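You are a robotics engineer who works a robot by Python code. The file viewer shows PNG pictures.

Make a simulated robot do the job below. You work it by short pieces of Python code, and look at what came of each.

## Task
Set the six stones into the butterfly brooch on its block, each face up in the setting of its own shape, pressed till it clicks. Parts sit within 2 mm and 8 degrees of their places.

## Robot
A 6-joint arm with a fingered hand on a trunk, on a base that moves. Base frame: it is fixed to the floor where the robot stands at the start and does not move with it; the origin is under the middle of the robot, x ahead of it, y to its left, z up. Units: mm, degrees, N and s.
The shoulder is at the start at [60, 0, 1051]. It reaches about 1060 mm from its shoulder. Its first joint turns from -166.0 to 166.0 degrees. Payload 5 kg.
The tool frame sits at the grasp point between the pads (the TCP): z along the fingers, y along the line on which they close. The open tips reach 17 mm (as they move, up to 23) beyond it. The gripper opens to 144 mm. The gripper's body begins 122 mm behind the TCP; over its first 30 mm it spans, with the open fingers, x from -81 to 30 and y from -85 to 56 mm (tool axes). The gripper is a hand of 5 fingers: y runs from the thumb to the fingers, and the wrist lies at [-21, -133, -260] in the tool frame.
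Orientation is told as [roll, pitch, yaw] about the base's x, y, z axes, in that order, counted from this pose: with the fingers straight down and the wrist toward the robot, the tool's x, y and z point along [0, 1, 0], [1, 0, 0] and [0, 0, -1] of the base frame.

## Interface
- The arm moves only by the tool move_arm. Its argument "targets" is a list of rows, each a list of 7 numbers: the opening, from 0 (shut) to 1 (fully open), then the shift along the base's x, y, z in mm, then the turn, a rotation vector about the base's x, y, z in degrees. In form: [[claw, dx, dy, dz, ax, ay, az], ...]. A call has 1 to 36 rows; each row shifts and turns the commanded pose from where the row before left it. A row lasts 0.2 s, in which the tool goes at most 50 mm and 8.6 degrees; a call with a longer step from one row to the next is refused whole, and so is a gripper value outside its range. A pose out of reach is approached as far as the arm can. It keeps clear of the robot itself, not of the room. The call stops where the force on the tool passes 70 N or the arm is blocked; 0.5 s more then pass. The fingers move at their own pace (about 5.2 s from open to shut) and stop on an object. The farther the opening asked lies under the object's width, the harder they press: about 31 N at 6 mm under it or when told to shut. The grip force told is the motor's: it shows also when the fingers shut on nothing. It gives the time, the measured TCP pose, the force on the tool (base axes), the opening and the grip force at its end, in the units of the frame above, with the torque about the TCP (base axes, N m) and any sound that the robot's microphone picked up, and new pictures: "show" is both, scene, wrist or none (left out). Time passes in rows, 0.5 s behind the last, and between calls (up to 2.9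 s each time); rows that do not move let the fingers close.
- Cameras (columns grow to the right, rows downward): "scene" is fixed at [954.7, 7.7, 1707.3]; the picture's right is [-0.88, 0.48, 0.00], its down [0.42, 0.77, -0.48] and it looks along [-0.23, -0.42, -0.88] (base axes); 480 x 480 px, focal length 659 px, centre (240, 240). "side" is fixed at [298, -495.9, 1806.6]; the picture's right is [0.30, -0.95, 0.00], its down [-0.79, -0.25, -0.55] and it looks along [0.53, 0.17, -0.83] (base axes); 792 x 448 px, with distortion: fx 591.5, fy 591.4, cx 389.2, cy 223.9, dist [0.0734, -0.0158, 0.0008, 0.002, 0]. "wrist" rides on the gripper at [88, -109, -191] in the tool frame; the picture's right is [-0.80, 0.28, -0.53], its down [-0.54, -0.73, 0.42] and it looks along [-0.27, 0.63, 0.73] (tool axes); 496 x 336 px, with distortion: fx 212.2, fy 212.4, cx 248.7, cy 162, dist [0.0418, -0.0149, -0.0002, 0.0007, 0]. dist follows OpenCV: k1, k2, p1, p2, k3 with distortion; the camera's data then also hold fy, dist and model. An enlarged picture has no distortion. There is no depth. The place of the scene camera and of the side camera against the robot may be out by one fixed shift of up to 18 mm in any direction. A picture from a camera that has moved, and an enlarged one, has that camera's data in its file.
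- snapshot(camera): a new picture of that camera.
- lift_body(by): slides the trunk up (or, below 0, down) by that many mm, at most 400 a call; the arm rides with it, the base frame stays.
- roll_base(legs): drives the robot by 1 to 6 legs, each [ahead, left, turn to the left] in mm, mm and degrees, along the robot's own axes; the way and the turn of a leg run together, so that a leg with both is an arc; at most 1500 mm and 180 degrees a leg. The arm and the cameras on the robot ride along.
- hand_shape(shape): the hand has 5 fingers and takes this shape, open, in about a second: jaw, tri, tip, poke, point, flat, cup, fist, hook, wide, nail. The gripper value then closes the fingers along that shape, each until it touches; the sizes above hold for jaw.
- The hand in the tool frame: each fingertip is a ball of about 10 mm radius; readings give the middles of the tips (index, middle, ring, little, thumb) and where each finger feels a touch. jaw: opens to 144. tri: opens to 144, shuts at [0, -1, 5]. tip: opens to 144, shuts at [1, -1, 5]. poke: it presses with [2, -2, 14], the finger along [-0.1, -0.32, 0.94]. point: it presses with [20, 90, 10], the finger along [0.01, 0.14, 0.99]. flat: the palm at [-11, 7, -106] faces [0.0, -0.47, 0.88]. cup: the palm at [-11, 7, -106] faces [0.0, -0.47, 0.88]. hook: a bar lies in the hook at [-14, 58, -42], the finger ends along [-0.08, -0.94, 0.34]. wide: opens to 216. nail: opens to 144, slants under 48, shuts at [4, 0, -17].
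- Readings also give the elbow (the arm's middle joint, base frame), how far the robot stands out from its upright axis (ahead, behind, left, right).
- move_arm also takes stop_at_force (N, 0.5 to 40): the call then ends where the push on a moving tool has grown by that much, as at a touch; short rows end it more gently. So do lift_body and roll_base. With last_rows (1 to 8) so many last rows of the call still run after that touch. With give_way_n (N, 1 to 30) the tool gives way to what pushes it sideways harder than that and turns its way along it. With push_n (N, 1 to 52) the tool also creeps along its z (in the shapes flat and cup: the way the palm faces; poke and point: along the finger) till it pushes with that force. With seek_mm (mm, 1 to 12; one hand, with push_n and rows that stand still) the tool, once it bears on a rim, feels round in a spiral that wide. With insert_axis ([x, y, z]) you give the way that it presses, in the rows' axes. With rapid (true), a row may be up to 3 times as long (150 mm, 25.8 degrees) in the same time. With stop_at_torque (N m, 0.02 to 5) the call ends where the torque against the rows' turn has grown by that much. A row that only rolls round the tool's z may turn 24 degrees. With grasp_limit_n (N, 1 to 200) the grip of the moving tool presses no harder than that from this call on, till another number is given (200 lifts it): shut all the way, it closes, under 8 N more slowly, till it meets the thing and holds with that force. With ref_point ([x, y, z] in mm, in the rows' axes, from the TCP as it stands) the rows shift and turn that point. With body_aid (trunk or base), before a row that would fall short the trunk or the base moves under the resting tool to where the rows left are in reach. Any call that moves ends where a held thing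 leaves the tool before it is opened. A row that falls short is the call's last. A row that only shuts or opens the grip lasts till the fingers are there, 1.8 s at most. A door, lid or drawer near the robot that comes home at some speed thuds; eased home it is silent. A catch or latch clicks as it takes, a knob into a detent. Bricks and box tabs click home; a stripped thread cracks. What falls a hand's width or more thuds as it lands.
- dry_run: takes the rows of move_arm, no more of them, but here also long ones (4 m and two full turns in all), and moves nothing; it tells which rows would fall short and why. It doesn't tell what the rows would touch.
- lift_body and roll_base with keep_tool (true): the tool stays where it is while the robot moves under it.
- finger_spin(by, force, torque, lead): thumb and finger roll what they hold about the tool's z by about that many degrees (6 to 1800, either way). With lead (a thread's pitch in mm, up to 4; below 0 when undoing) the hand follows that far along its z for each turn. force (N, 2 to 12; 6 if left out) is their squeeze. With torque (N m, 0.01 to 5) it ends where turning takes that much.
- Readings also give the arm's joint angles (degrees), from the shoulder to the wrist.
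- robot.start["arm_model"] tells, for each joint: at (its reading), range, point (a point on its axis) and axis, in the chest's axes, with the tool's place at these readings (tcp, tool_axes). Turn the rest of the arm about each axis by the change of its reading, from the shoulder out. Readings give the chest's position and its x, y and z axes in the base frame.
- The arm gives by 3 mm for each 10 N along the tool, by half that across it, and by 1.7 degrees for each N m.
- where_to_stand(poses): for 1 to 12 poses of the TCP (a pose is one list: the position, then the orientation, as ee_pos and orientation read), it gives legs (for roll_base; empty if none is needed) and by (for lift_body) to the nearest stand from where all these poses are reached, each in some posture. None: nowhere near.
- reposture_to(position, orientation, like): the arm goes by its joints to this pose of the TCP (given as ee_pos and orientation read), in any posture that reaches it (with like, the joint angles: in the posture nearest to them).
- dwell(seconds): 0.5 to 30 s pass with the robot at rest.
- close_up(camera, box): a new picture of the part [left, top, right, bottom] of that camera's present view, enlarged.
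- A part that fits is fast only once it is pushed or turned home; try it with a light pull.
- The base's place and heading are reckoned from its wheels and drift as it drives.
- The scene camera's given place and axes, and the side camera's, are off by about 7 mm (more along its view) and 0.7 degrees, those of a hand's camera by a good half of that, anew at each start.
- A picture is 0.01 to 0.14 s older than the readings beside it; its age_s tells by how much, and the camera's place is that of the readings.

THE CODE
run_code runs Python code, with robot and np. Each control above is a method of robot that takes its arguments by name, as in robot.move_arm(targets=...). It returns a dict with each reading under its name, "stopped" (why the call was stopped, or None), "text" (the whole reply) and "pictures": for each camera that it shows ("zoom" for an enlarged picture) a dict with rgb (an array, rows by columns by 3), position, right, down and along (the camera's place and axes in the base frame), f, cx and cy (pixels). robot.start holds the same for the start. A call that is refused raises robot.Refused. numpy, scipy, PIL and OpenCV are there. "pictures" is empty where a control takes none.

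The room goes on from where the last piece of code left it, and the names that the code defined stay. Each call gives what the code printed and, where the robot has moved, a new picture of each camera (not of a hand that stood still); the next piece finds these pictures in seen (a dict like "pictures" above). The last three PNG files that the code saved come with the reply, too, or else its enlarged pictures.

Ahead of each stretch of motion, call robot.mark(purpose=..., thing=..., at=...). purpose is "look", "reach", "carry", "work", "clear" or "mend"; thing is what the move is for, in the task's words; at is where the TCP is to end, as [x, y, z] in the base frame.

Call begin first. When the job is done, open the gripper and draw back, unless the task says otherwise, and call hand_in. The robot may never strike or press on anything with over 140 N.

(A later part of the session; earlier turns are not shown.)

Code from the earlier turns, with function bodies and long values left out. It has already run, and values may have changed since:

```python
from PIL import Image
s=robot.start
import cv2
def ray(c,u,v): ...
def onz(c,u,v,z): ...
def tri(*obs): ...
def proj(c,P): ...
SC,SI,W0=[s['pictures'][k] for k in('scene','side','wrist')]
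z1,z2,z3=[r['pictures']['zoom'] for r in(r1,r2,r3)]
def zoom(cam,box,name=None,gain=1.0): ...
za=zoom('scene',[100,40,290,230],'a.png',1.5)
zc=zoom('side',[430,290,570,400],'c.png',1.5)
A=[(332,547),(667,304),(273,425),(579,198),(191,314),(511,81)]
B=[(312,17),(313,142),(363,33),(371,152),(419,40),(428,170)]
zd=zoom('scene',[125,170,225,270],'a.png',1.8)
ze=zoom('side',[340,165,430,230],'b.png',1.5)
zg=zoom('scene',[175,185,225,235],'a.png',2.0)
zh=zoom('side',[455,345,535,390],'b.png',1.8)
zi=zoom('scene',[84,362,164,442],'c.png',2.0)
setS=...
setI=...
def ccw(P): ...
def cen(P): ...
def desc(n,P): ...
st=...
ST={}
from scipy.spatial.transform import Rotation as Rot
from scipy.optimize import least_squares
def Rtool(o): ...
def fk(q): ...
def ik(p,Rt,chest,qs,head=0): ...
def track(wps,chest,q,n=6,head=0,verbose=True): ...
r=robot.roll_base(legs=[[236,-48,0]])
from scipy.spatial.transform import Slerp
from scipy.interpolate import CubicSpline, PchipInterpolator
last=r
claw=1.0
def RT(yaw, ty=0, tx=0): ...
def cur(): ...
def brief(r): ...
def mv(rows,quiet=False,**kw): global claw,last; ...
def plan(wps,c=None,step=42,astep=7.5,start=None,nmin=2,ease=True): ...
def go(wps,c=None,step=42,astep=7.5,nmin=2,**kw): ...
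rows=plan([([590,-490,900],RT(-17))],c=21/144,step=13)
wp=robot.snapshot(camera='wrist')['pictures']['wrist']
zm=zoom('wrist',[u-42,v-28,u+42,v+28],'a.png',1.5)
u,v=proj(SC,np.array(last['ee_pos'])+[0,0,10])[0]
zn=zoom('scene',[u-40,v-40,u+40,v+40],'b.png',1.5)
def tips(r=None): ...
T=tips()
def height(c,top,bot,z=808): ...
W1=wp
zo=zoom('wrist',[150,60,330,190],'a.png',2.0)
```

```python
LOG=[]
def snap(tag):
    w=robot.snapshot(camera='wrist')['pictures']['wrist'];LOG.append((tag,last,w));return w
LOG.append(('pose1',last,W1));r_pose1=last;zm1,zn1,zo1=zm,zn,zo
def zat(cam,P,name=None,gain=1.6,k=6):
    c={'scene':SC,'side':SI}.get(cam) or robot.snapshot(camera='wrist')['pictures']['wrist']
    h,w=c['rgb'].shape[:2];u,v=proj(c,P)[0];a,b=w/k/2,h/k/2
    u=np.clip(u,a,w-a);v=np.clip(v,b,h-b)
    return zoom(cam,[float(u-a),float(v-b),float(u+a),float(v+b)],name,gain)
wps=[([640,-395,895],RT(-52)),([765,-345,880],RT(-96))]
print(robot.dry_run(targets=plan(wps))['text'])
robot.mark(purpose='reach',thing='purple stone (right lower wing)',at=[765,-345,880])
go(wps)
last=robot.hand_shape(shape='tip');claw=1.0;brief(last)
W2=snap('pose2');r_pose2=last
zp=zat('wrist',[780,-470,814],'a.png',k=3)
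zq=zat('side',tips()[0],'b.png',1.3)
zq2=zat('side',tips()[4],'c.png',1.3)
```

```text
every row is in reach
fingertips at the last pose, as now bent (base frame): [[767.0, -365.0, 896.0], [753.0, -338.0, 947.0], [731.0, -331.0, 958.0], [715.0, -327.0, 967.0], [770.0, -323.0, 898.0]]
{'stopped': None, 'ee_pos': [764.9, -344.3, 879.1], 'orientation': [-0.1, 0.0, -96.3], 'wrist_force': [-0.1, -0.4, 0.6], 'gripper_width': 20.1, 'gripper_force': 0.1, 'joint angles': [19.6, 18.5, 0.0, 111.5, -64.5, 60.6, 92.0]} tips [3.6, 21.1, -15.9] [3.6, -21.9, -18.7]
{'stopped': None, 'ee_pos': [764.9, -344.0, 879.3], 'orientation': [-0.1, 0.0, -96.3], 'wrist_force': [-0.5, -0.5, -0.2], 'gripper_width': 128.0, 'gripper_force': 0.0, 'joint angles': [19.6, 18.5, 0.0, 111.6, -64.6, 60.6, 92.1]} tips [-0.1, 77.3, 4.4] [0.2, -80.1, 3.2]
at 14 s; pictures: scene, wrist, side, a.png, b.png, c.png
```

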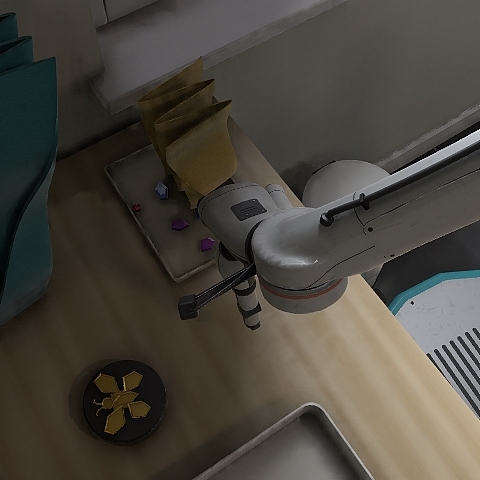

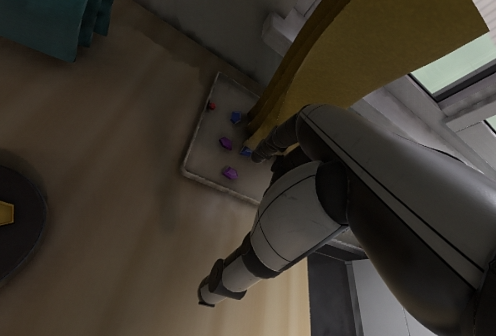

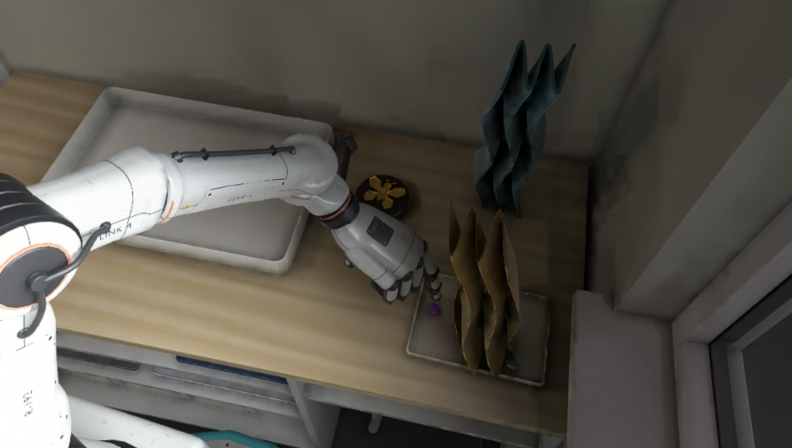

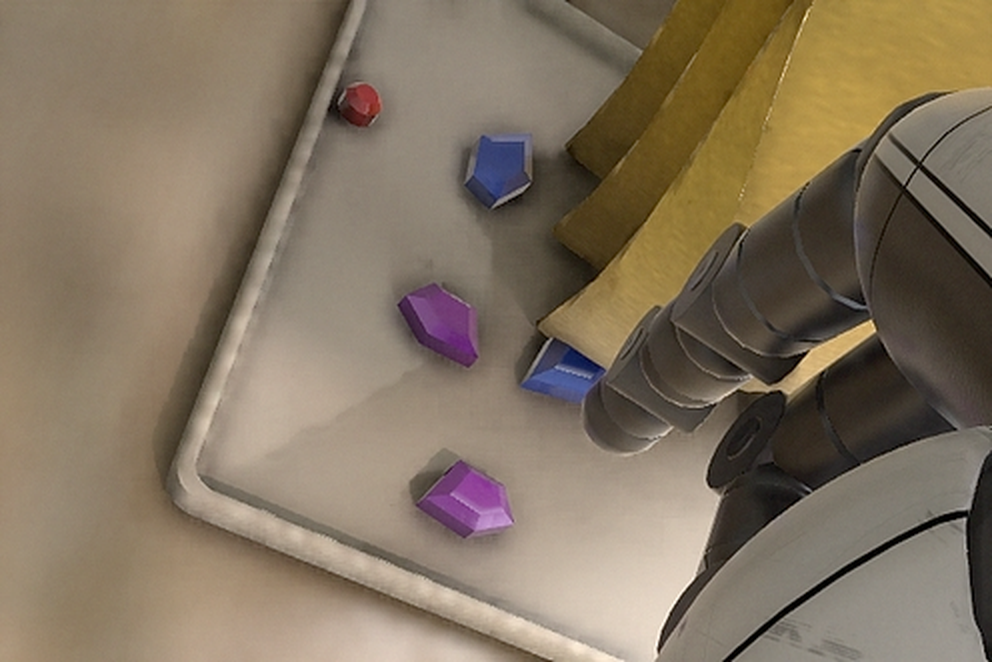

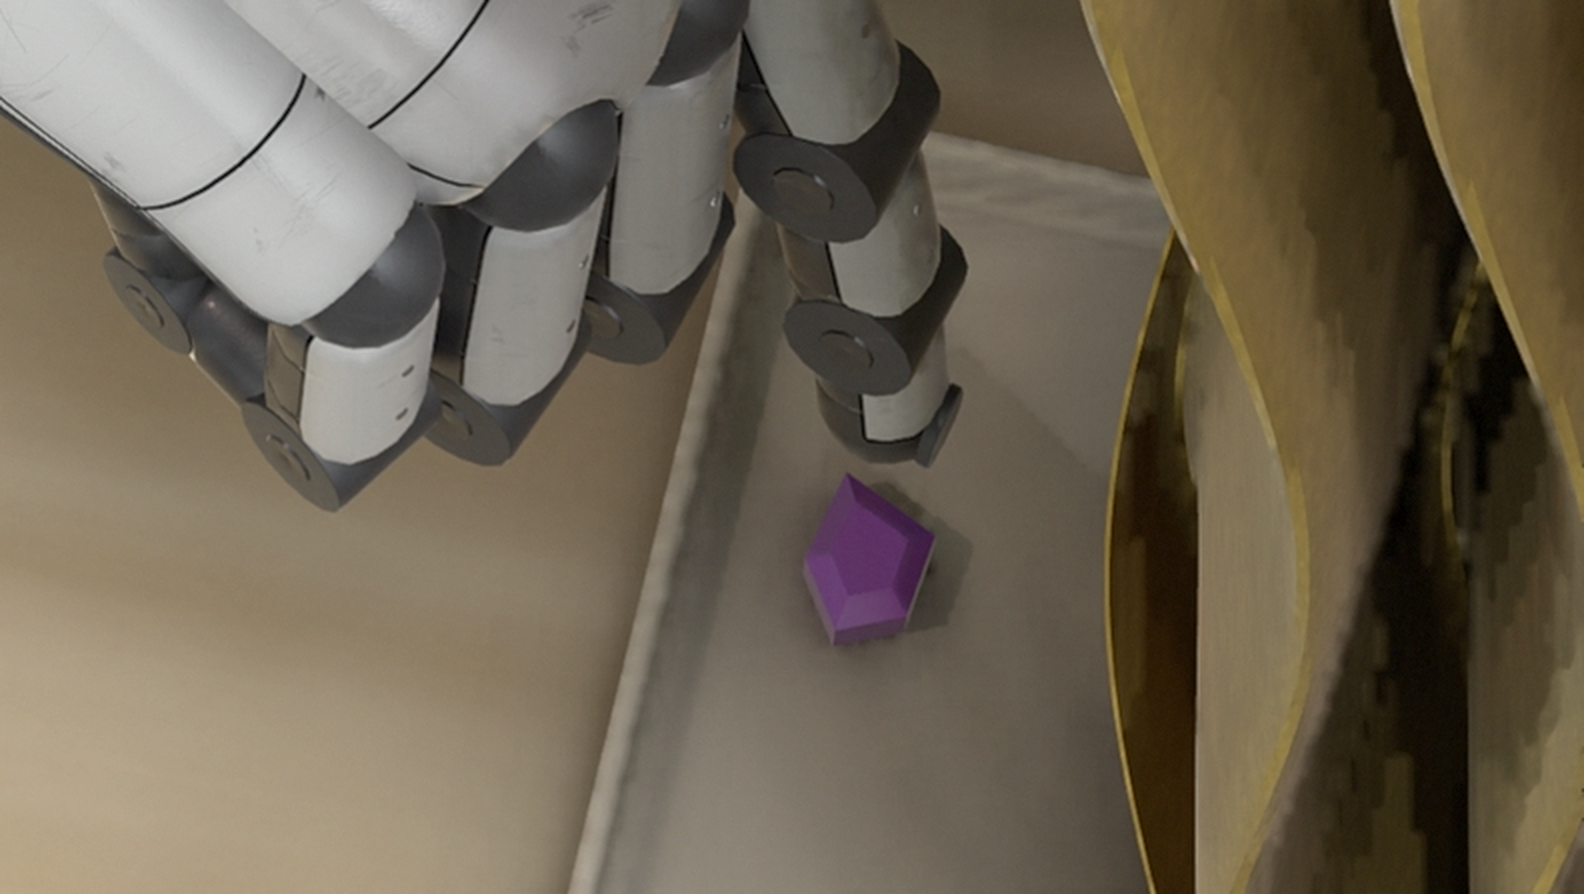

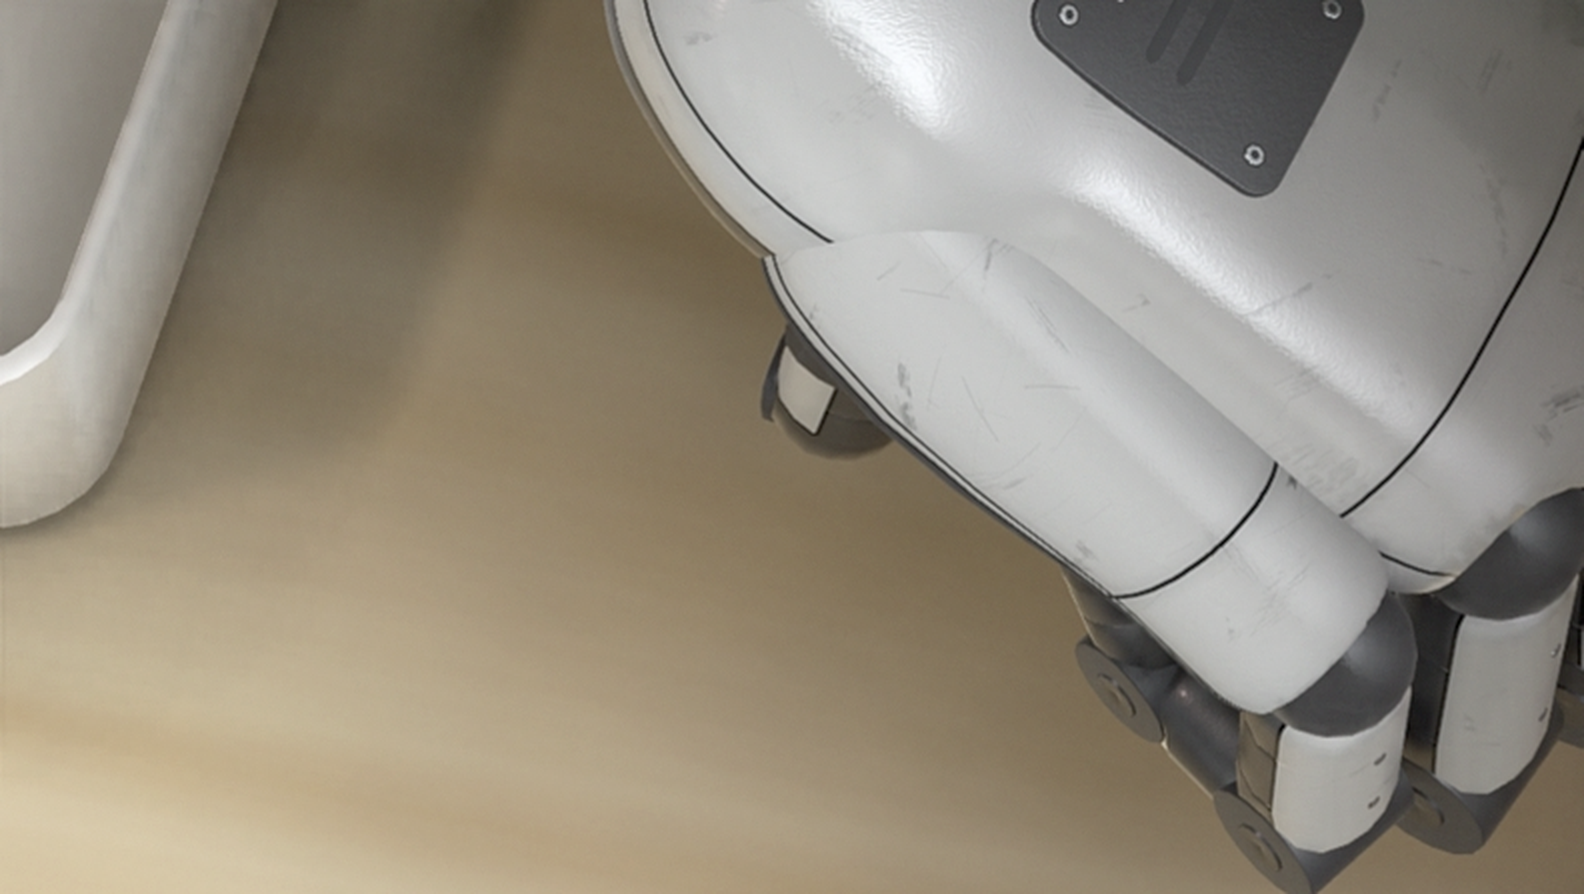

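```python
def sheetpic(): return cv2.cvtColor(robot.close_up(camera='scene',box=[135,50,235,150])['pictures']['zoom']['rgb'],cv2.COLOR_RGB2GRAY).astype(np.float32)
sh0=sheetpic()
def sheet(): print('sheet shift px',np.round(cv2.phaseCorrelate(cv2.GaussianBlur(sh0,(0,0),1.5),cv2.GaussianBlur(sheetpic(),(0,0),1.5),cv2.createHanningWindow((480,480),cv2.CV_32F))[0],2))
robot.mark(purpose='reach',thing='purple stone (right lower wing)',at=[766,-402,862])
go([([766,-402,862],RT(-96))],c=28/144,step=3.4,stop_at_force=2)
sheet()
W3=snap('pose3');r_pose3=last
zr=zat('wrist',np.array(last['ee_pos'])+[0,-8,-12],'a.png',k=4)
zs=zat('side',np.array(last['ee_pos'])+[0,-30,60],'b.png',1.3,k=4)
zt=zat('wrist',np.array(last['ee_pos'])+[0,-50,120],'c.png',k=2)
```

```text
{'stopped': None, 'ee_pos': [766.0, -403.0, 862.2], 'orientation': [-0.1, 0.0, -96.3], 'wrist_force': [0.0, -0.5, -0.9], 'gripper_width': 28.8, 'gripper_force': 0.0, 'joint angles': [25.7, 23.2, 0.0, 107.6, -64.9, 55.8, 90.2]} tips [2.7, 23.7, 5.3] [-0.3, -24.9, 4.5]
sheet shift px [ 0.02 -0.01]
at 20 s; pictures: scene, wrist, side, a.png, b.png, c.png
```

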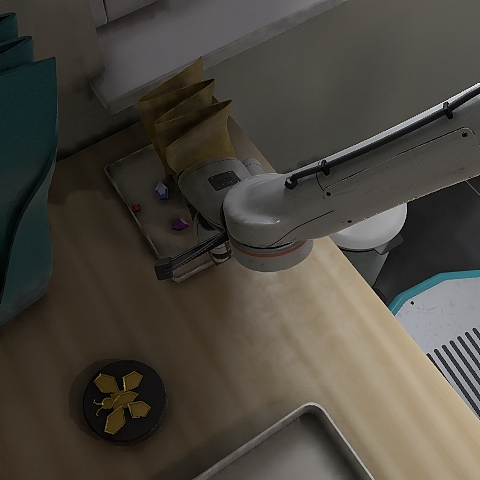

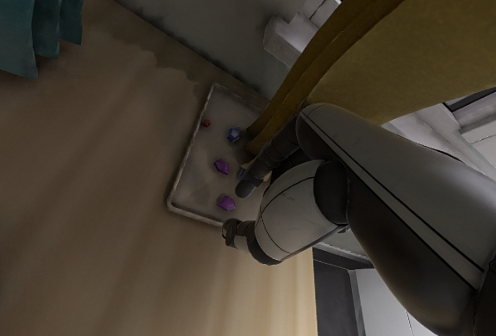

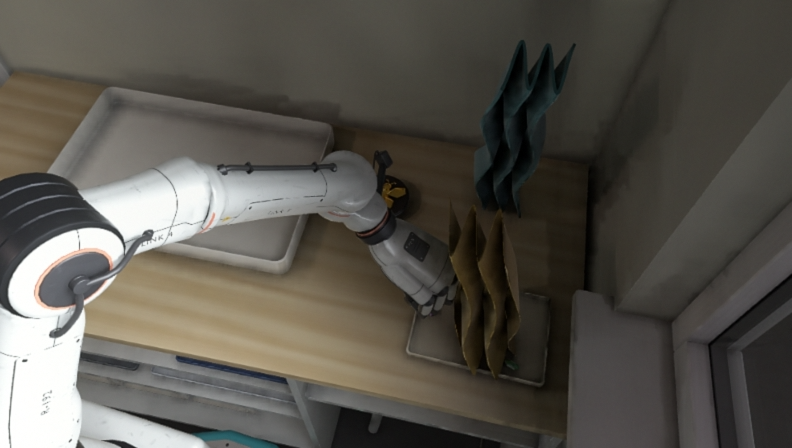

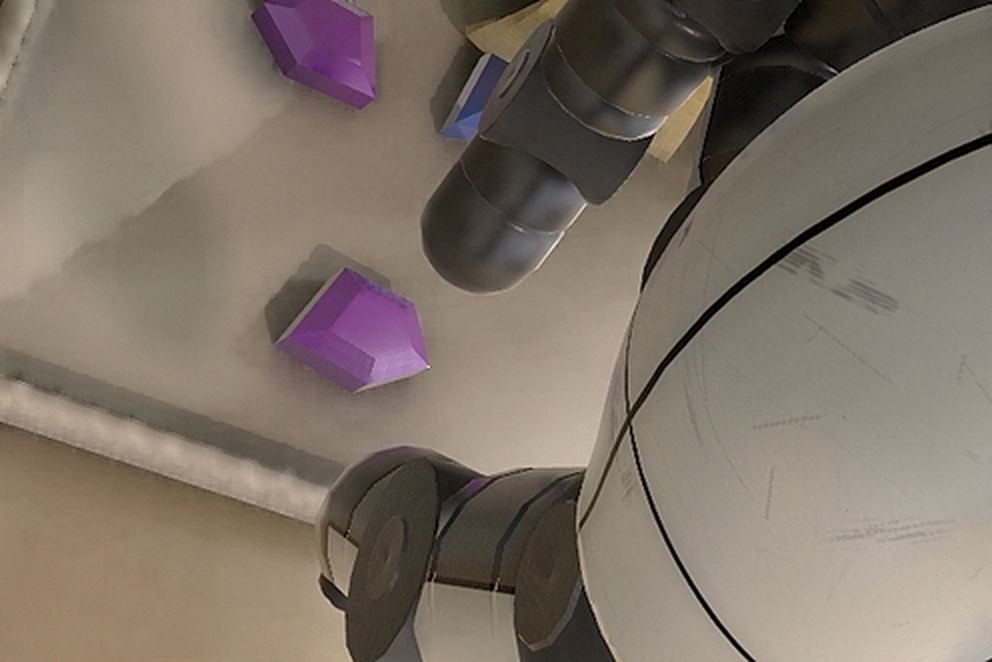

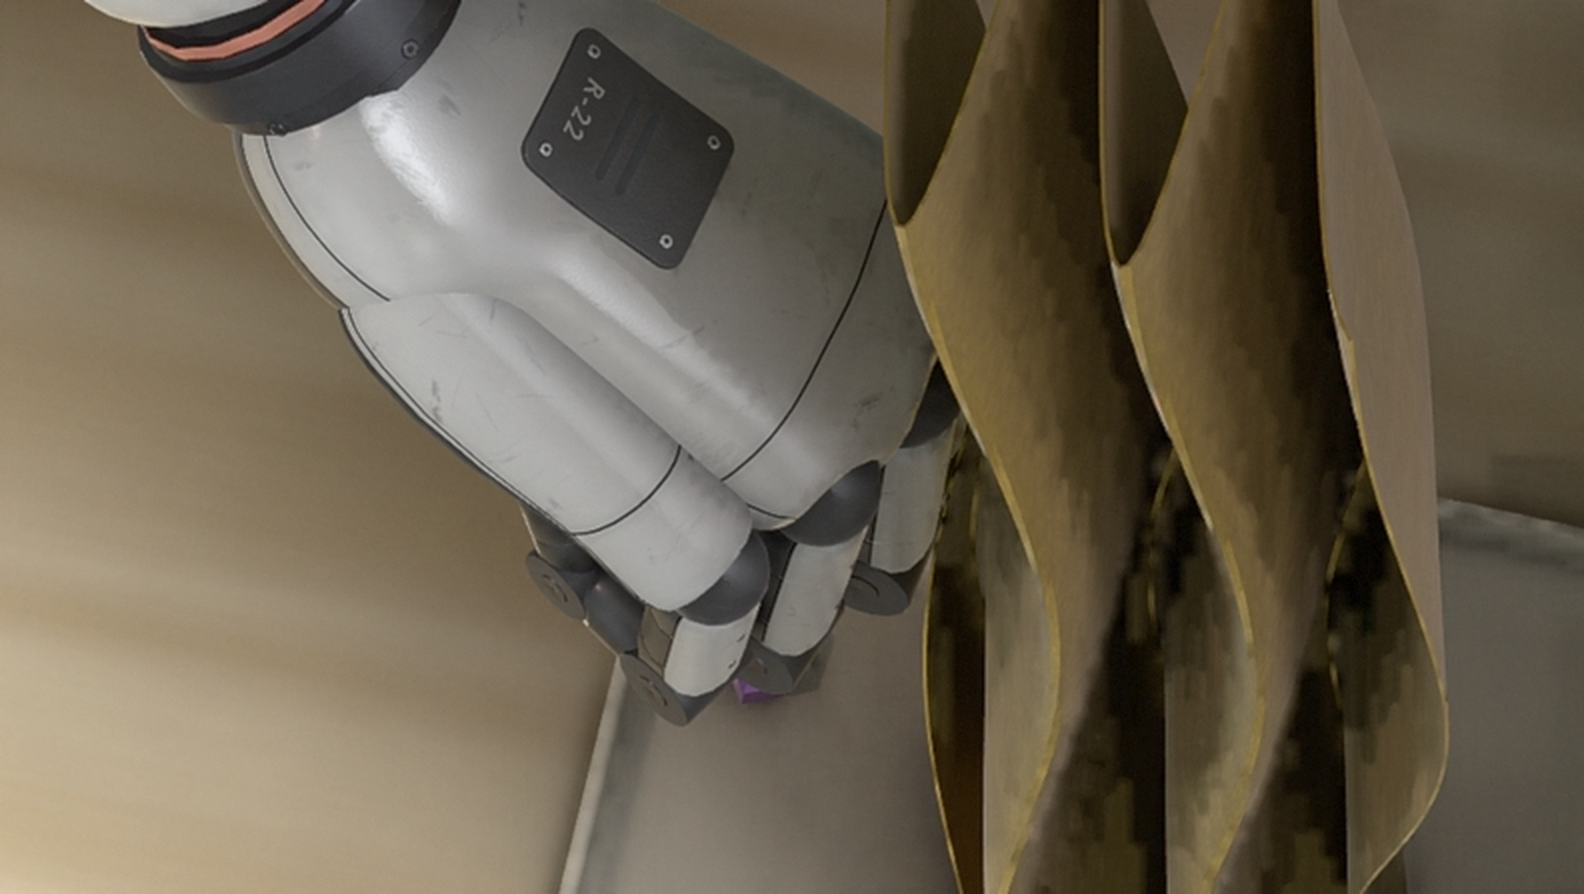

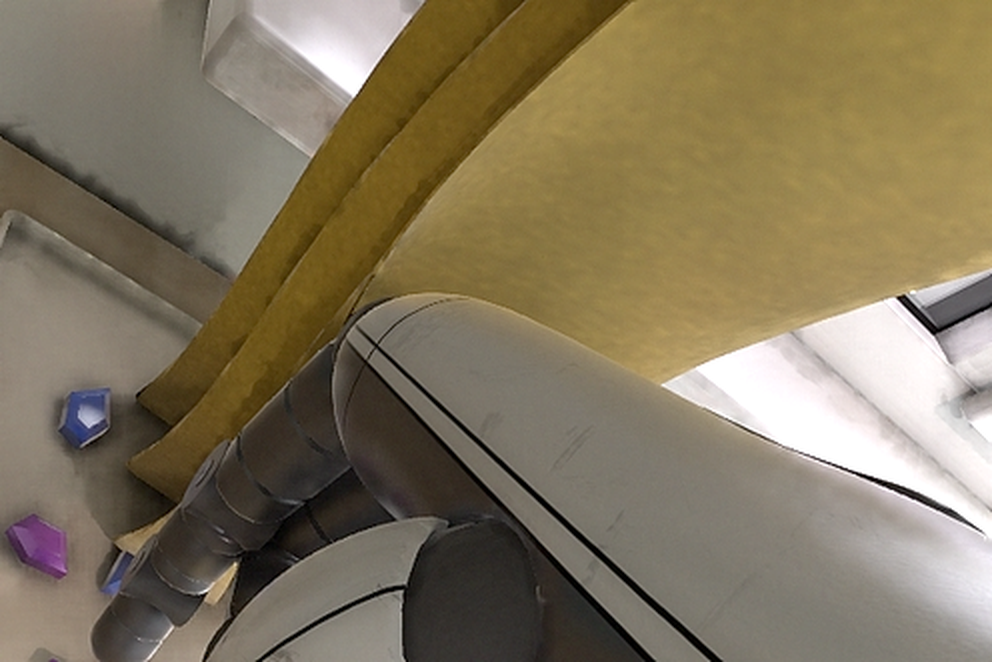

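```python
CAL={k:np.zeros(6) for k in('scene','side','wrist')}
def kind(c):
    if np.allclose(c['position'],SC['position']): return 'scene'
    if np.allclose(c['position'],SI['position']): return 'side'
    return 'wrist'
def cal(c,C=None,dp=None):
    x=(C or CAL)[kind(c)];M=np.array([c['right'],c['down'],c['along']]).T
    M2=M@Rot.from_rotvec(np.radians(x[3:])).as_matrix();p=c['position']+M@x[:3]
    if dp is not None:
        t,e=dp;Re=Rot.from_rotvec(np.radians(e[3:])).as_matrix();p=t+Re@(p-t)+e[:3];M2=Re@M2
    d=dict(c);d.update(position=p,right=M2[:,0],down=M2[:,1],along=M2[:,2]);return d
OBS=[];TIP=[];POSE={'1':r_pose1,'2':r_pose2,'3':r_pose3}
def ob(name,c,pts,pose=None,sig=3):
    for i,p in enumerate(pts):
        if p is not None: OBS.append((f'{name}_{i}',c,np.array(p)/2,pose,sig/2))
ob('p2',zd,st['p2']);ob('p2',zq,[(848,473),(804,560),(835,628),(909,614),(935,536)])
ob('p2',zo1,[(216,246),(195,286),(214,313),(250,312),(257,281)],'1')
ob('p2',zp,[(417,503),(466,531),(515,516),(505,484),(460,459)],'2')
ob('p2',zr,[(279,343),(358,388),(431,366),(416,304),(346,267)],'3')
ob('p1',zd,st['p1']);ob('p1',zp,[(479,359),(477,311),(434,282),(398,303),(424,338)],'2');ob('p1',zr,[(376,97),(374,17),None,(252,14),(286,72)],'3')
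ob('p1',zo1,[(346,312),None,None,(377,263),(352,274)],'1')
ob('b1',zd,st['b1']);ob('b1',zp,[(532,134),(483,134),(466,178),(494,203),(532,178)],'2')
ob('b2',zg,[(428,648),(615,493)]);ob('b2',zp,[(523,380)],'2');ob('b2',zr,[(443,130)],'3')
ob('red',zd,[(112,349)]);ob('red',zp,[(363,99)],'2')
for k in setI: ob(k,zi,setS[k]);ob(k,ze,setI[k])
ob('sh',za,A[:5]);ob('sh',z3,[(2*a,2*b) for a,b in B[:5]],sig=4)
ob('shtip',za,[(608,801)]);ob('shtip',zc,[(476,470)]);ob('shtip',zo1,[(381,488)],'1')
def tp(pose,i,c,p,sig=5): TIP.append((pose,i,c,np.array(p)/2,sig/2))
tp('1',0,zn1,(245,468));tp('1',4,zn1,(575,408));tp('1',0,zm1,(490,88),7);tp('1',4,zm1,(372,478),7)
tp('2',0,zq,(882,398));tp('2',4,zq2,(841,389));tp('2',0,zp,(624,411));tp('3',0,zr,(486,229));tp('3',4,zr,(405,535),9)
ZK={}
def ba(show=True):
    global CAL,LM,DP
    names=sorted({o[0] for o in OBS});names=[n for n in names if sum(o[0]==n for o in OBS)>1]
    ps=sorted(POSE)
    L0=np.array([tri(*[(cal(o[1]),*o[2]) for o in OBS if o[0]==n])[0] for n in names])
    groups={}
    for o in OBS:
        if o[0] in names: groups.setdefault(id(o[1]),[]).append(o)
    def unpack(x): return {k:x[6*i:6*i+6] for i,k in enumerate(('scene','side','wrist'))},{p:(np.array(POSE[p]['ee_pos']),x[18+6*i:24+6*i]) for i,p in enumerate(ps)},x[18+6*len(ps):].reshape(-1,3)
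    flat=[[i for i,n in enumerate(names) if n.split('_')[0] in g] for g in(('p1','p2','b1','b2','g'),('RU','RL','LL','LU','H','B'))]
    def f(x):
        C,D,L=unpack(x);res=[]
        for g in groups.values():
            c=cal(g[0][1],C,D.get(g[0][3]));res.append(((proj(c,L[[names.index(o[0]) for o in g]])-[o[2] for o in g])/np.array([[o[4]] for o in g])).ravel())
        for p,i,c,uv,sg in TIP:
            t,e=D[p];P=t+Rot.from_rotvec(np.radians(e[3:])).apply(tips(POSE[p])[i]-t)+e[:3]
            res.append((proj(cal(c,C,D[p] if kind(c)=='wrist' else None),P)[0]-uv)/sg)
        for k in C: res.append(C[k]/(np.array([4,4,6,.5,.5,.5]) if k=='wrist' else np.array([11,11,14,.7,.7,.7])))
        for p in D: res.append(D[p][1]/np.array([.5,.5,.5,.12,.12,.12]))
        for j,fl in enumerate(flat):
            res.append((L[fl,2]-L[fl,2].mean())/.1)
            if j in ZK: res.append([(L[fl,2].mean()-ZK[j])/.4])
        return np.concatenate(res)
    x0=np.r_[np.concatenate([CAL[k] for k in('scene','side','wrist')]),np.zeros(6*len(ps)),L0.ravel()]
    r=least_squares(f,x0,loss='soft_l1',f_scale=2,max_nfev=40)
    CAL,DP,L=unpack(r.x);LM=dict(zip(names,L))
    if show:
        print('rms',np.sqrt(np.mean(r.fun**2)),'max',np.abs(r.fun).max());print(CAL);print({p:DP[p][1] for p in DP})
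        n0=sum(len(g) for g in groups.values())*2;print('tip res',r.fun[n0:n0+2*len(TIP)])
        print('z',[L[fl,2].mean() for fl in flat])
ba()
for n in LM: print(n,LM[n])
```

```text
rms 1.1977841430795235 max 9.051909847825621
{'scene': array([ -7.44, -11.3 , -11.48,  -0.97,   1.14,   0.11]), 'side': array([-12.83,   4.8 , -17.02,  -0.1 ,   0.4 ,   0.9 ]), 'wrist': array([ 6.72, -0.45, -0.23, -0.16,  0.11,  0.87])}
{'1': array([-3.42, -0.03, -1.77, -0.07,  0.21, -0.12]), '2': array([ 0.69, -1.23,  0.3 , -0.  , -0.07,  0.04]), '3': array([ 0.9 , -1.  ,  0.12, -0.07, -0.07, -0.01])}
tip res [-0.71 -0.09 -0.18 -2.01 -0.01  1.2  -0.41  4.7  -7.48 -4.45  1.81  2.08  1.56 -0.47  1.93 -1.42  0.69 -0.34]
z [np.float64(804.341466951078), np.float64(826.4585571818146)]
H_0 [ 998.45 -266.94  826.46]
LL_0 [ 975.43 -254.05  826.46]
LL_1 [ 956.71 -247.97  826.46]
LL_2 [ 949.53 -234.07  826.46]
LL_3 [ 961.68 -225.95  826.46]
LL_4 [ 977.31 -232.94  826.46]
LU_0 [ 981.31 -255.96  826.47]
LU_1 [ 988.52 -231.38  826.45]
LU_2 [1007.53 -224.73  826.47]
LU_3 [1017.4  -234.66  826.45]
LU_4 [1005.68 -251.23  826.45]
RL_0 [ 972.31 -269.68  826.44]
RL_1 [ 965.93 -290.09  826.47]
RL_2 [ 948.66 -290.33  826.46]
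RL_3 [ 940.59 -278.29  826.47]
RL_4 [ 952.52 -268.26  826.46]
RU_0 [ 978.34 -270.69  826.45]
RU_1 [ 975.39 -295.85  826.46]
RU_2 [ 990.32 -309.32  826.46]
RU_3 [1003.34 -303.93  826.46]
RU_4 [ 999.03 -284.3   826.46]
b1_0 [ 776.87 -568.57  804.34]
b1_1 [ 792.82 -554.63  804.34]
b1_2 [ 791.8  -535.96  804.33]
b1_3 [ 781.07 -532.25  804.34]
b1_4 [ 772.15 -547.81  804.34]
b2_0 [ 756.02 -474.64  804.33]
p1_0 [ 772.22 -472.46  804.35]
p1_1 [ 777.16 -488.7   804.34]
p1_2 [ 792.   -489.66  804.34]
p1_3 [ 799.36 -478.38  804.34]
p1_4 [ 789.35 -470.19  804.34]
p2_0 [ 776.16 -421.39  804.33]
p2_1 [ 759.95 -418.9   804.31]
p2_2 [ 749.24 -426.86  804.37]
p2_3 [ 754.75 -437.06  804.36]
p2_4 [ 769.09 -437.8   804.35]
red_0 [ 826.18 -561.49  772.3 ]
sh_0 [ 809.49 -424.2  1095.58]
sh_1 [ 709.2  -448.36 1097.3 ]
sh_2 [ 806.35 -461.7  1095.5 ]
sh_3 [ 712.48 -486.62 1097.61]
sh_4 [ 809.74 -499.57 1096.77]
shtip_0 [ 703.54 -493.04  800.41]
at 20 s; pictures: none, as the robot has not moved
```

```python
rr=robot.snapshot(camera='wrist');print(rr.keys(),rr['text'])
for r_,w_ in((s,W0),(r_pose1,W1),(r_pose2,W2),(r_pose3,W3),(r_pose3,zr)):
    R=Rtool(r_['orientation']);print(R.T@(w_['position']-r_['ee_pos']),np.degrees(Rot.from_matrix(R.T@np.array([w_['right'],w_['down'],w_['along']]).T).as_rotvec()),r_['chest position'],r_['chest axes'],r_['robot x, y, heading'])
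r_pose2['fingertips'][4]=[0.2,-83.5,2.4]
TIP[:]=[t for t in TIP if not(t[0]=='2' and t[1]==0) and not(t[2] is zm1 and t[1]==4)]
OBS[:]=[o for o in OBS if not o[0].startswith('red')]
ba()
for n in LM:
    if n[:2] in('p2','sh','H_'): print(n,LM[n])
```

```text
dict_keys(['stopped', 'text', 'taken', 'pictures']) taken
[  89.6  -108.47 -190.39] [-34.98  45.73 142.24] [-0.6, -0.3, 1050.5] [[1.0, 0.0, 0.0003], [0.0, 1.0, 0.0003], [-0.0003, -0.0003, 1.0]] [-1.4, -2.2, -0.1]
[  87.89 -107.93 -191.31] [-34.99  46.02 142.22] [238.4, -47.7, 1050.3] [[1.0, 0.0033, -0.0001], [-0.0033, 1.0, 0.0008], [0.0001, -0.0008, 1.0]] [242.3, -47.7, 0.2]
[  88.8  -109.44 -190.26] [-35.09  45.83 142.17] [239.0, -47.5, 1050.2] [[1.0, 0.0033, -0.0009], [-0.0033, 1.0, 0.0002], [0.0009, -0.0002, 1.0]] [242.3, -47.7, 0.2]
[  88.42 -110.1  -191.05] [-35.04  45.84 142.16] [239.0, -47.7, 1050.2] [[1.0, 0.0033, -0.0009], [-0.0033, 1.0, 0.0004], [0.0009, -0.0004, 1.0]] [242.3, -47.7, 0.2]
[  88.42 -110.1  -191.05] [-35.04  45.84 142.16] [239.0, -47.7, 1050.2] [[1.0, 0.0033, -0.0009], [-0.0033, 1.0, 0.0004], [0.0009, -0.0004, 1.0]] [242.3, -47.7, 0.2]
rms 0.622850111581644 max 2.7272636916983024
{'scene': array([-0.15,  2.9 , -4.42, -0.19,  0.76, -1.06]), 'side': array([-1.01,  5.12, -5.33, -0.06, -0.5 , -0.2 ]), 'wrist': array([ 7.64, -0.25, -4.6 ,  0.09, -0.06,  0.32])}
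{'1': array([-0.02,  0.13, -0.33,  0.01,  0.06,  0.02]), '2': array([-0.09, -0.2 ,  0.41, -0.05, -0.01, -0.  ]), '3': array([ 0.12,  0.06, -0.07, -0.  , -0.03, -0.02])}
tip res [-0.42  0.17  0.9  -0.54 -0.87  1.76  0.16  0.25  1.38 -1.02  0.15 -0.89]
z [np.float64(810.1054096515429), np.float64(830.0452023643162)]
H_0 [ 992.92 -259.18  830.05]
p2_0 [ 776.92 -417.1   810.09]
p2_1 [ 760.87 -414.99  810.07]
p2_2 [ 750.39 -423.07  810.13]
p2_3 [ 756.07 -433.05  810.12]
p2_4 [ 770.31 -433.47  810.12]
sh_0 [ 811.65 -418.92 1092.98]
sh_1 [ 712.53 -445.3  1095.55]
sh_2 [ 809.3  -456.19 1093.26]
sh_3 [ 716.58 -483.14 1096.24]
sh_4 [ 813.45 -493.68 1094.83]
shtip_0 [ 708.02 -489.09  807.58]
at 20 s; pictures: none, as the robot has not moved
```

```python
MID=np.array([1.2,0,0])
Rg=RT(-98);P=np.array([765.3,-424.5,832])-Rg@MID
robot.mark(purpose='reach',thing='purple stone (right lower wing)',at=[764,-424,820])
go([(P+[0,2,12],Rg),(P,Rg)],step=5,stop_at_force=2)
sheet()
W4=snap('pose4');POSE['4']=last
zu=zat('wrist',np.array(last['ee_pos'])+[5,0,-12],'a.png',k=5)
zs=zat('side',np.array(last['ee_pos'])+[0,-30,80],'b.png',1.3,k=4)
zt=zat('scene',np.array(last['ee_pos'])+[0,-50,120],'c.png',k=4)
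print(last['text'])
```

```text
{'stopped': None, 'ee_pos': [764.5, -423.2, 831.3], 'orientation': [0.1, -0.1, -97.6], 'wrist_force': [0.1, -0.6, 0.0], 'gripper_width': 34.8, 'gripper_force': 0.1, 'joint angles': [27.8, 27.3, 0.0, 106.3, -66.4, 53.0, 93.8]} tips [9.3, 24.3, 6.1] [-0.3, -24.9, 4.5]
sheet shift px [ 0.01 -0.01]
clock: 22.6
ee_pos: [764.5, -423.2, 831.3]
orientation: [0.1, -0.1, -97.6]
wrist_force: [0.1, -0.6, 0.0]
moment: [0.0, -0.01, -0.06]
gripper_width: 34.8
gripper_force: 0.1
shape: tip
fingertips: [[9.3, 24.3, 6.1], [-19.4, -5.4, -66.7], [-35.4, -10.3, -79.5], [-52.2, -11.2, -88.5], [-0.3, -24.9, 4.5]]
joint angles: [27.8, 27.3, 0.0, 106.3, -66.4, 53.0, 93.8]
elbow: [472.0, -138.4, 1343.8]
joints allow a turn about the tool's z of: [160.0, -40.0]
trunk travel left (down, up): [-460.0, 130.0]
robot x, y, heading: [242.3, -47.7, 0.2]
stands out: [647.0, 319.0, 319.0, 442.0]
chest position: [239.0, -47.7, 1050.2]
chest axes: [[1.0, 0.0033, -0.001], [-0.0033, 1.0, 0.0005], [0.001, -0.0005, 1.0]]
at 24 s; pictures: scene, wrist, side, a.png, b.png, c.png
```

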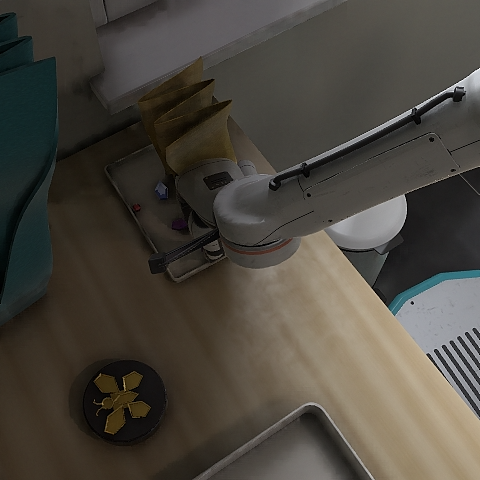

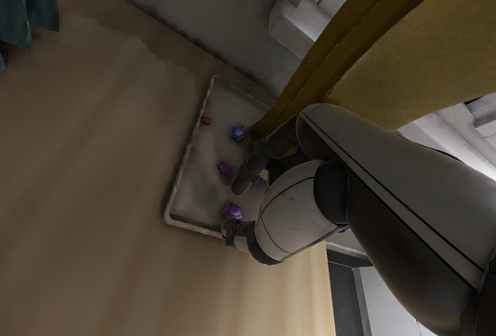

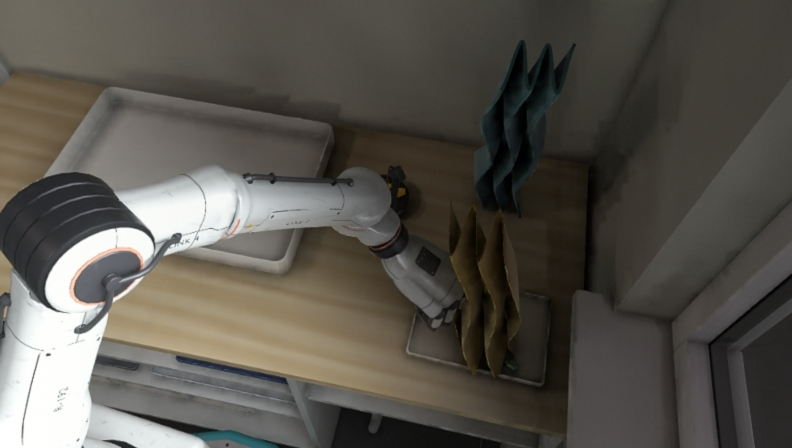

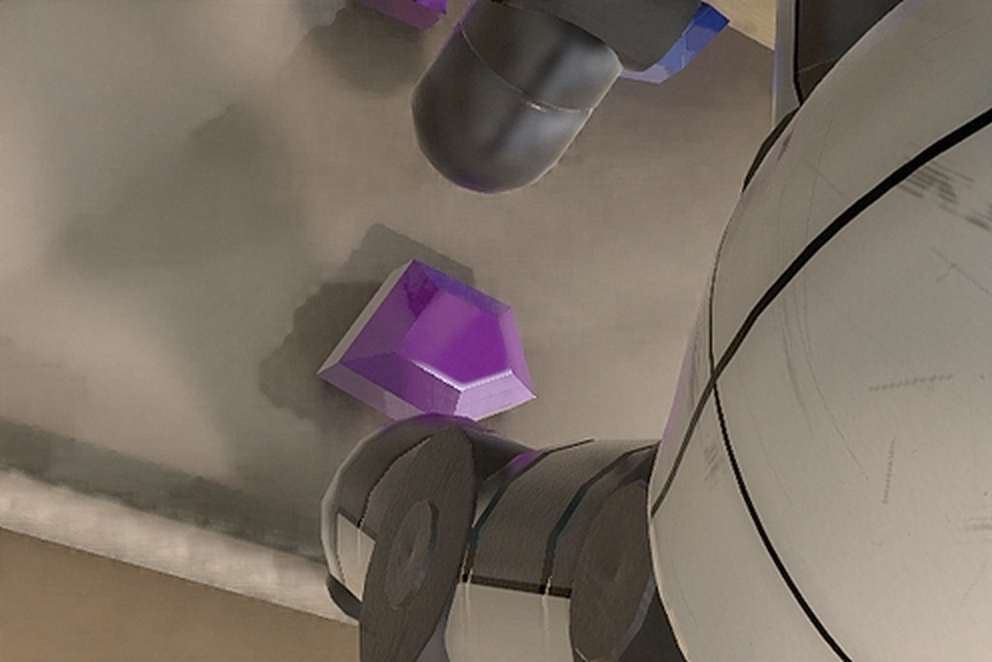

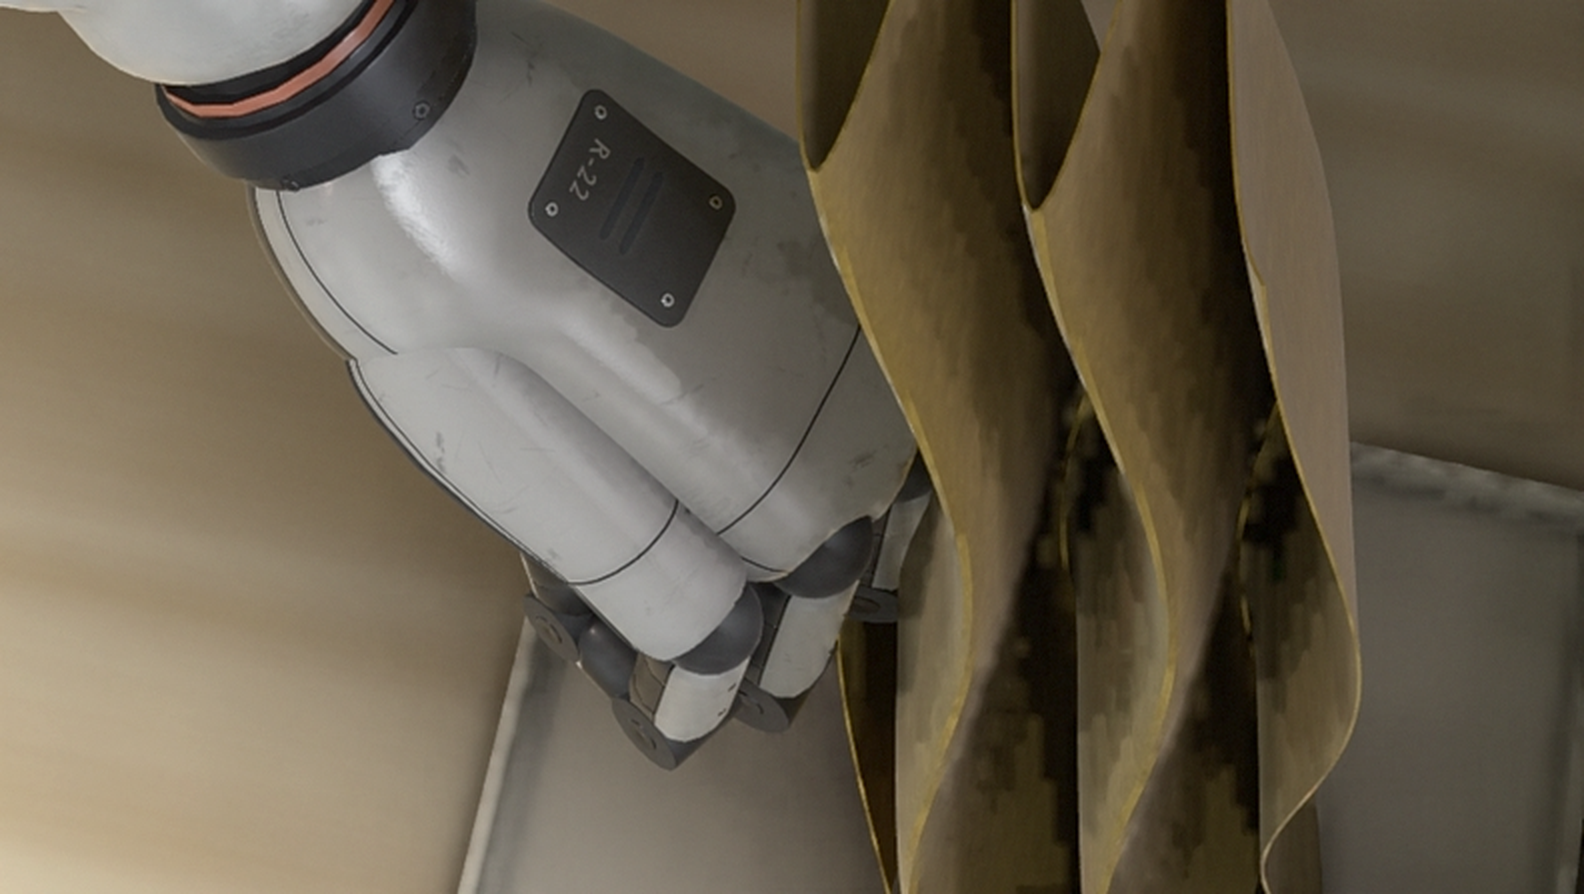

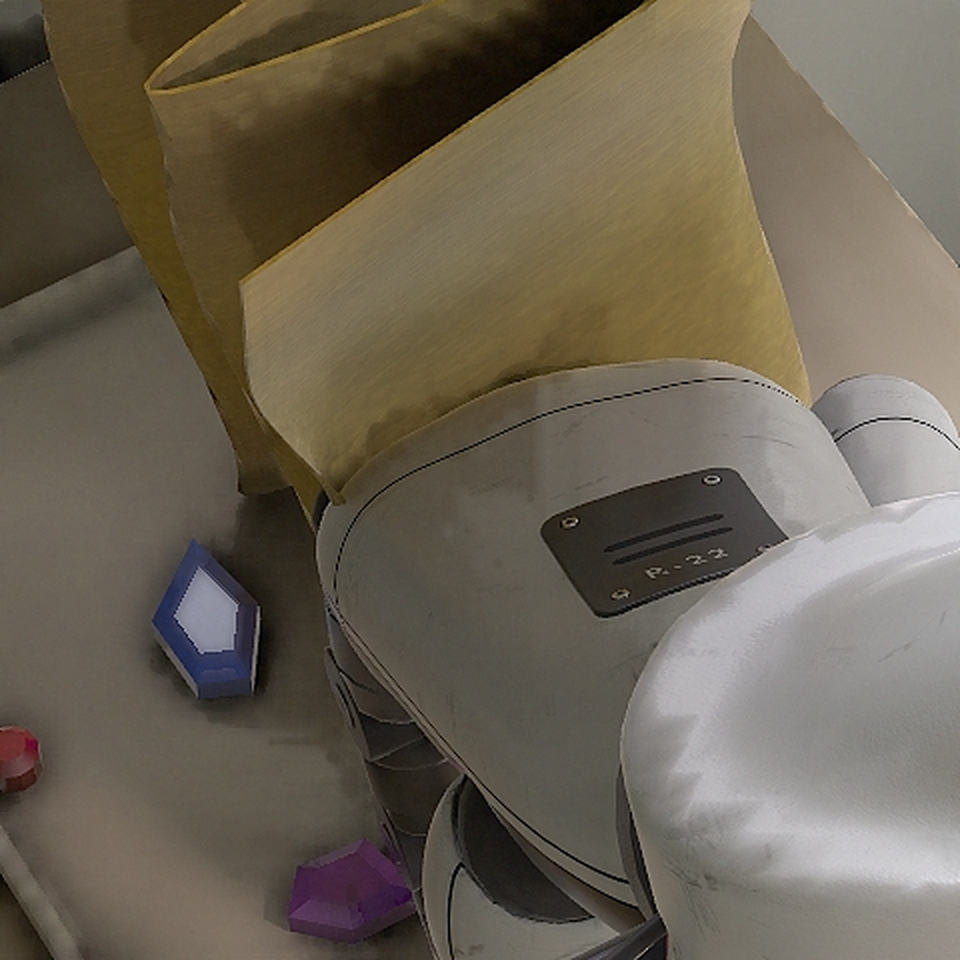

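```python
for k in POSE: print(k,POSE[k]['fingertips'],POSE[k]['gripper_width'],POSE[k]['wrist_force'],POSE[k]['moment'])
print(claw*144,[k for k in last])
zv=zoom('wrist',[215,90,365,200],'a.png',2.5)
im=np.hstack([w['rgb'][90:200,215:345] for w in(W2,W3,W4)]);im=(255*np.clip(im/255*2.2,0,1)**.8).astype(np.uint8)
Image.fromarray(im).resize((1560,440),Image.LANCZOS).save('b.png')
```

```text
1 [[3.6, 21.1, -15.9], [-13.6, -5.7, -67.7], [-35.2, -9.5, -77.7], [-52.2, -12.0, -87.1], [3.6, -21.9, -18.7]] 20.1 [0.5, 0.8, 0.9] [-0.03, 0.0, 0.02]
2 [[-0.1, 77.3, 4.4], [-13.6, -5.7, -67.7], [-35.2, -9.5, -77.7], [-52.2, -12.0, -87.1], [0.2, -83.5, 2.4]] 128.0 [-0.5, -0.5, -0.2] [-0.02, 0.0, 0.02]
3 [[2.7, 23.7, 5.3], [-14.9, -5.2, -65.9], [-34.8, -9.5, -78.7], [-52.0, -11.8, -87.2], [-0.3, -24.9, 4.5]] 28.8 [0.0, -0.5, -0.9] [-0.01, 0.01, 0.04]
4 [[9.3, 24.3, 6.1], [-19.4, -5.4, -66.7], [-35.4, -10.3, -79.5], [-52.2, -11.2, -88.5], [-0.3, -24.9, 4.5]] 34.8 [0.1, -0.6, 0.0] [0.0, -0.01, -0.06]
28.0 ['stopped', 'text', 'clock', 'ee_pos', 'orientation', 'wrist_force', 'moment', 'gripper_width', 'gripper_force', 'shape', 'fingertips', 'joint angles', 'elbow', "joints allow a turn about the tool's z of", 'trunk travel left (down, up)', 'robot x, y, heading', 'stands out', 'chest position', 'chest axes', 'pictures']
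at 26 s; pictures: a.png, b.png
```

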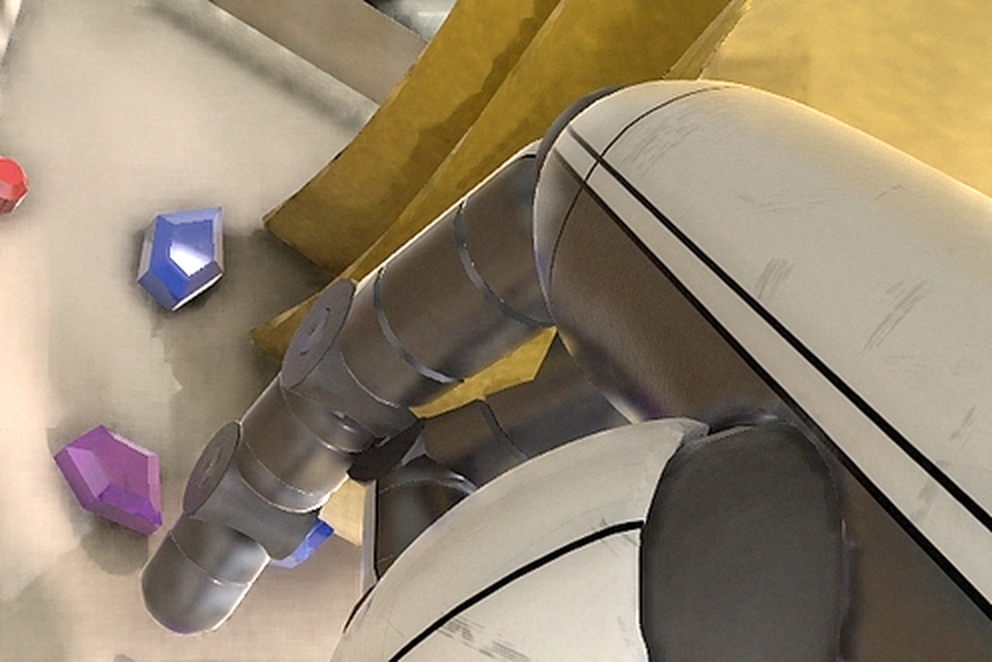

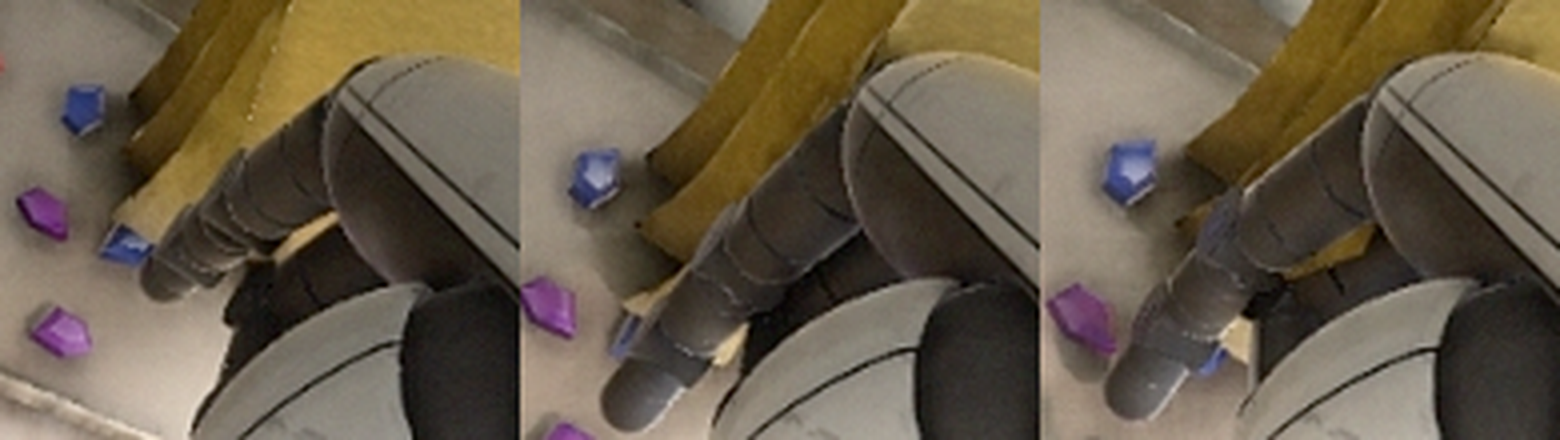

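```python
last=robot.dwell(seconds=0.5);print(last['text'])
zv=zoom('wrist',[232,130,315,186],'a.png',3)
```

```text
clock: 28.3
ee_pos: [764.5, -423.2, 831.4]
orientation: [0.1, -0.1, -97.6]
wrist_force: [0.7, 0.2, 0.2]
mean force: [0.14, 0.23, 0.73]
moment: [-0.01, 0.02, -0.02]
gripper_width: 35.1
gripper_force: 0.2
shape: tip
fingertips: [[9.3, 24.3, 6.1], [-20.0, -6.4, -67.5], [-35.4, -10.3, -79.5], [-52.2, -12.5, -88.4], [-0.3, -24.9, 4.5]]
joint angles: [27.8, 27.3, 0.0, 106.3, -66.4, 53.0, 93.8]
elbow: [472.0, -138.4, 1343.8]
trunk travel left (down, up): [-460.0, 130.0]
robot x, y, heading: [242.3, -47.7, 0.2]
stands out: [647.0, 319.0, 319.0, 442.0]
chest position: [239.0, -47.7, 1050.2]
chest axes: [[1.0, 0.0033, -0.001], [-0.0033, 1.0, 0.0005], [0.001, -0.0005, 1.0]]
at 28 s; pictures: scene, wrist, side, a.png
```

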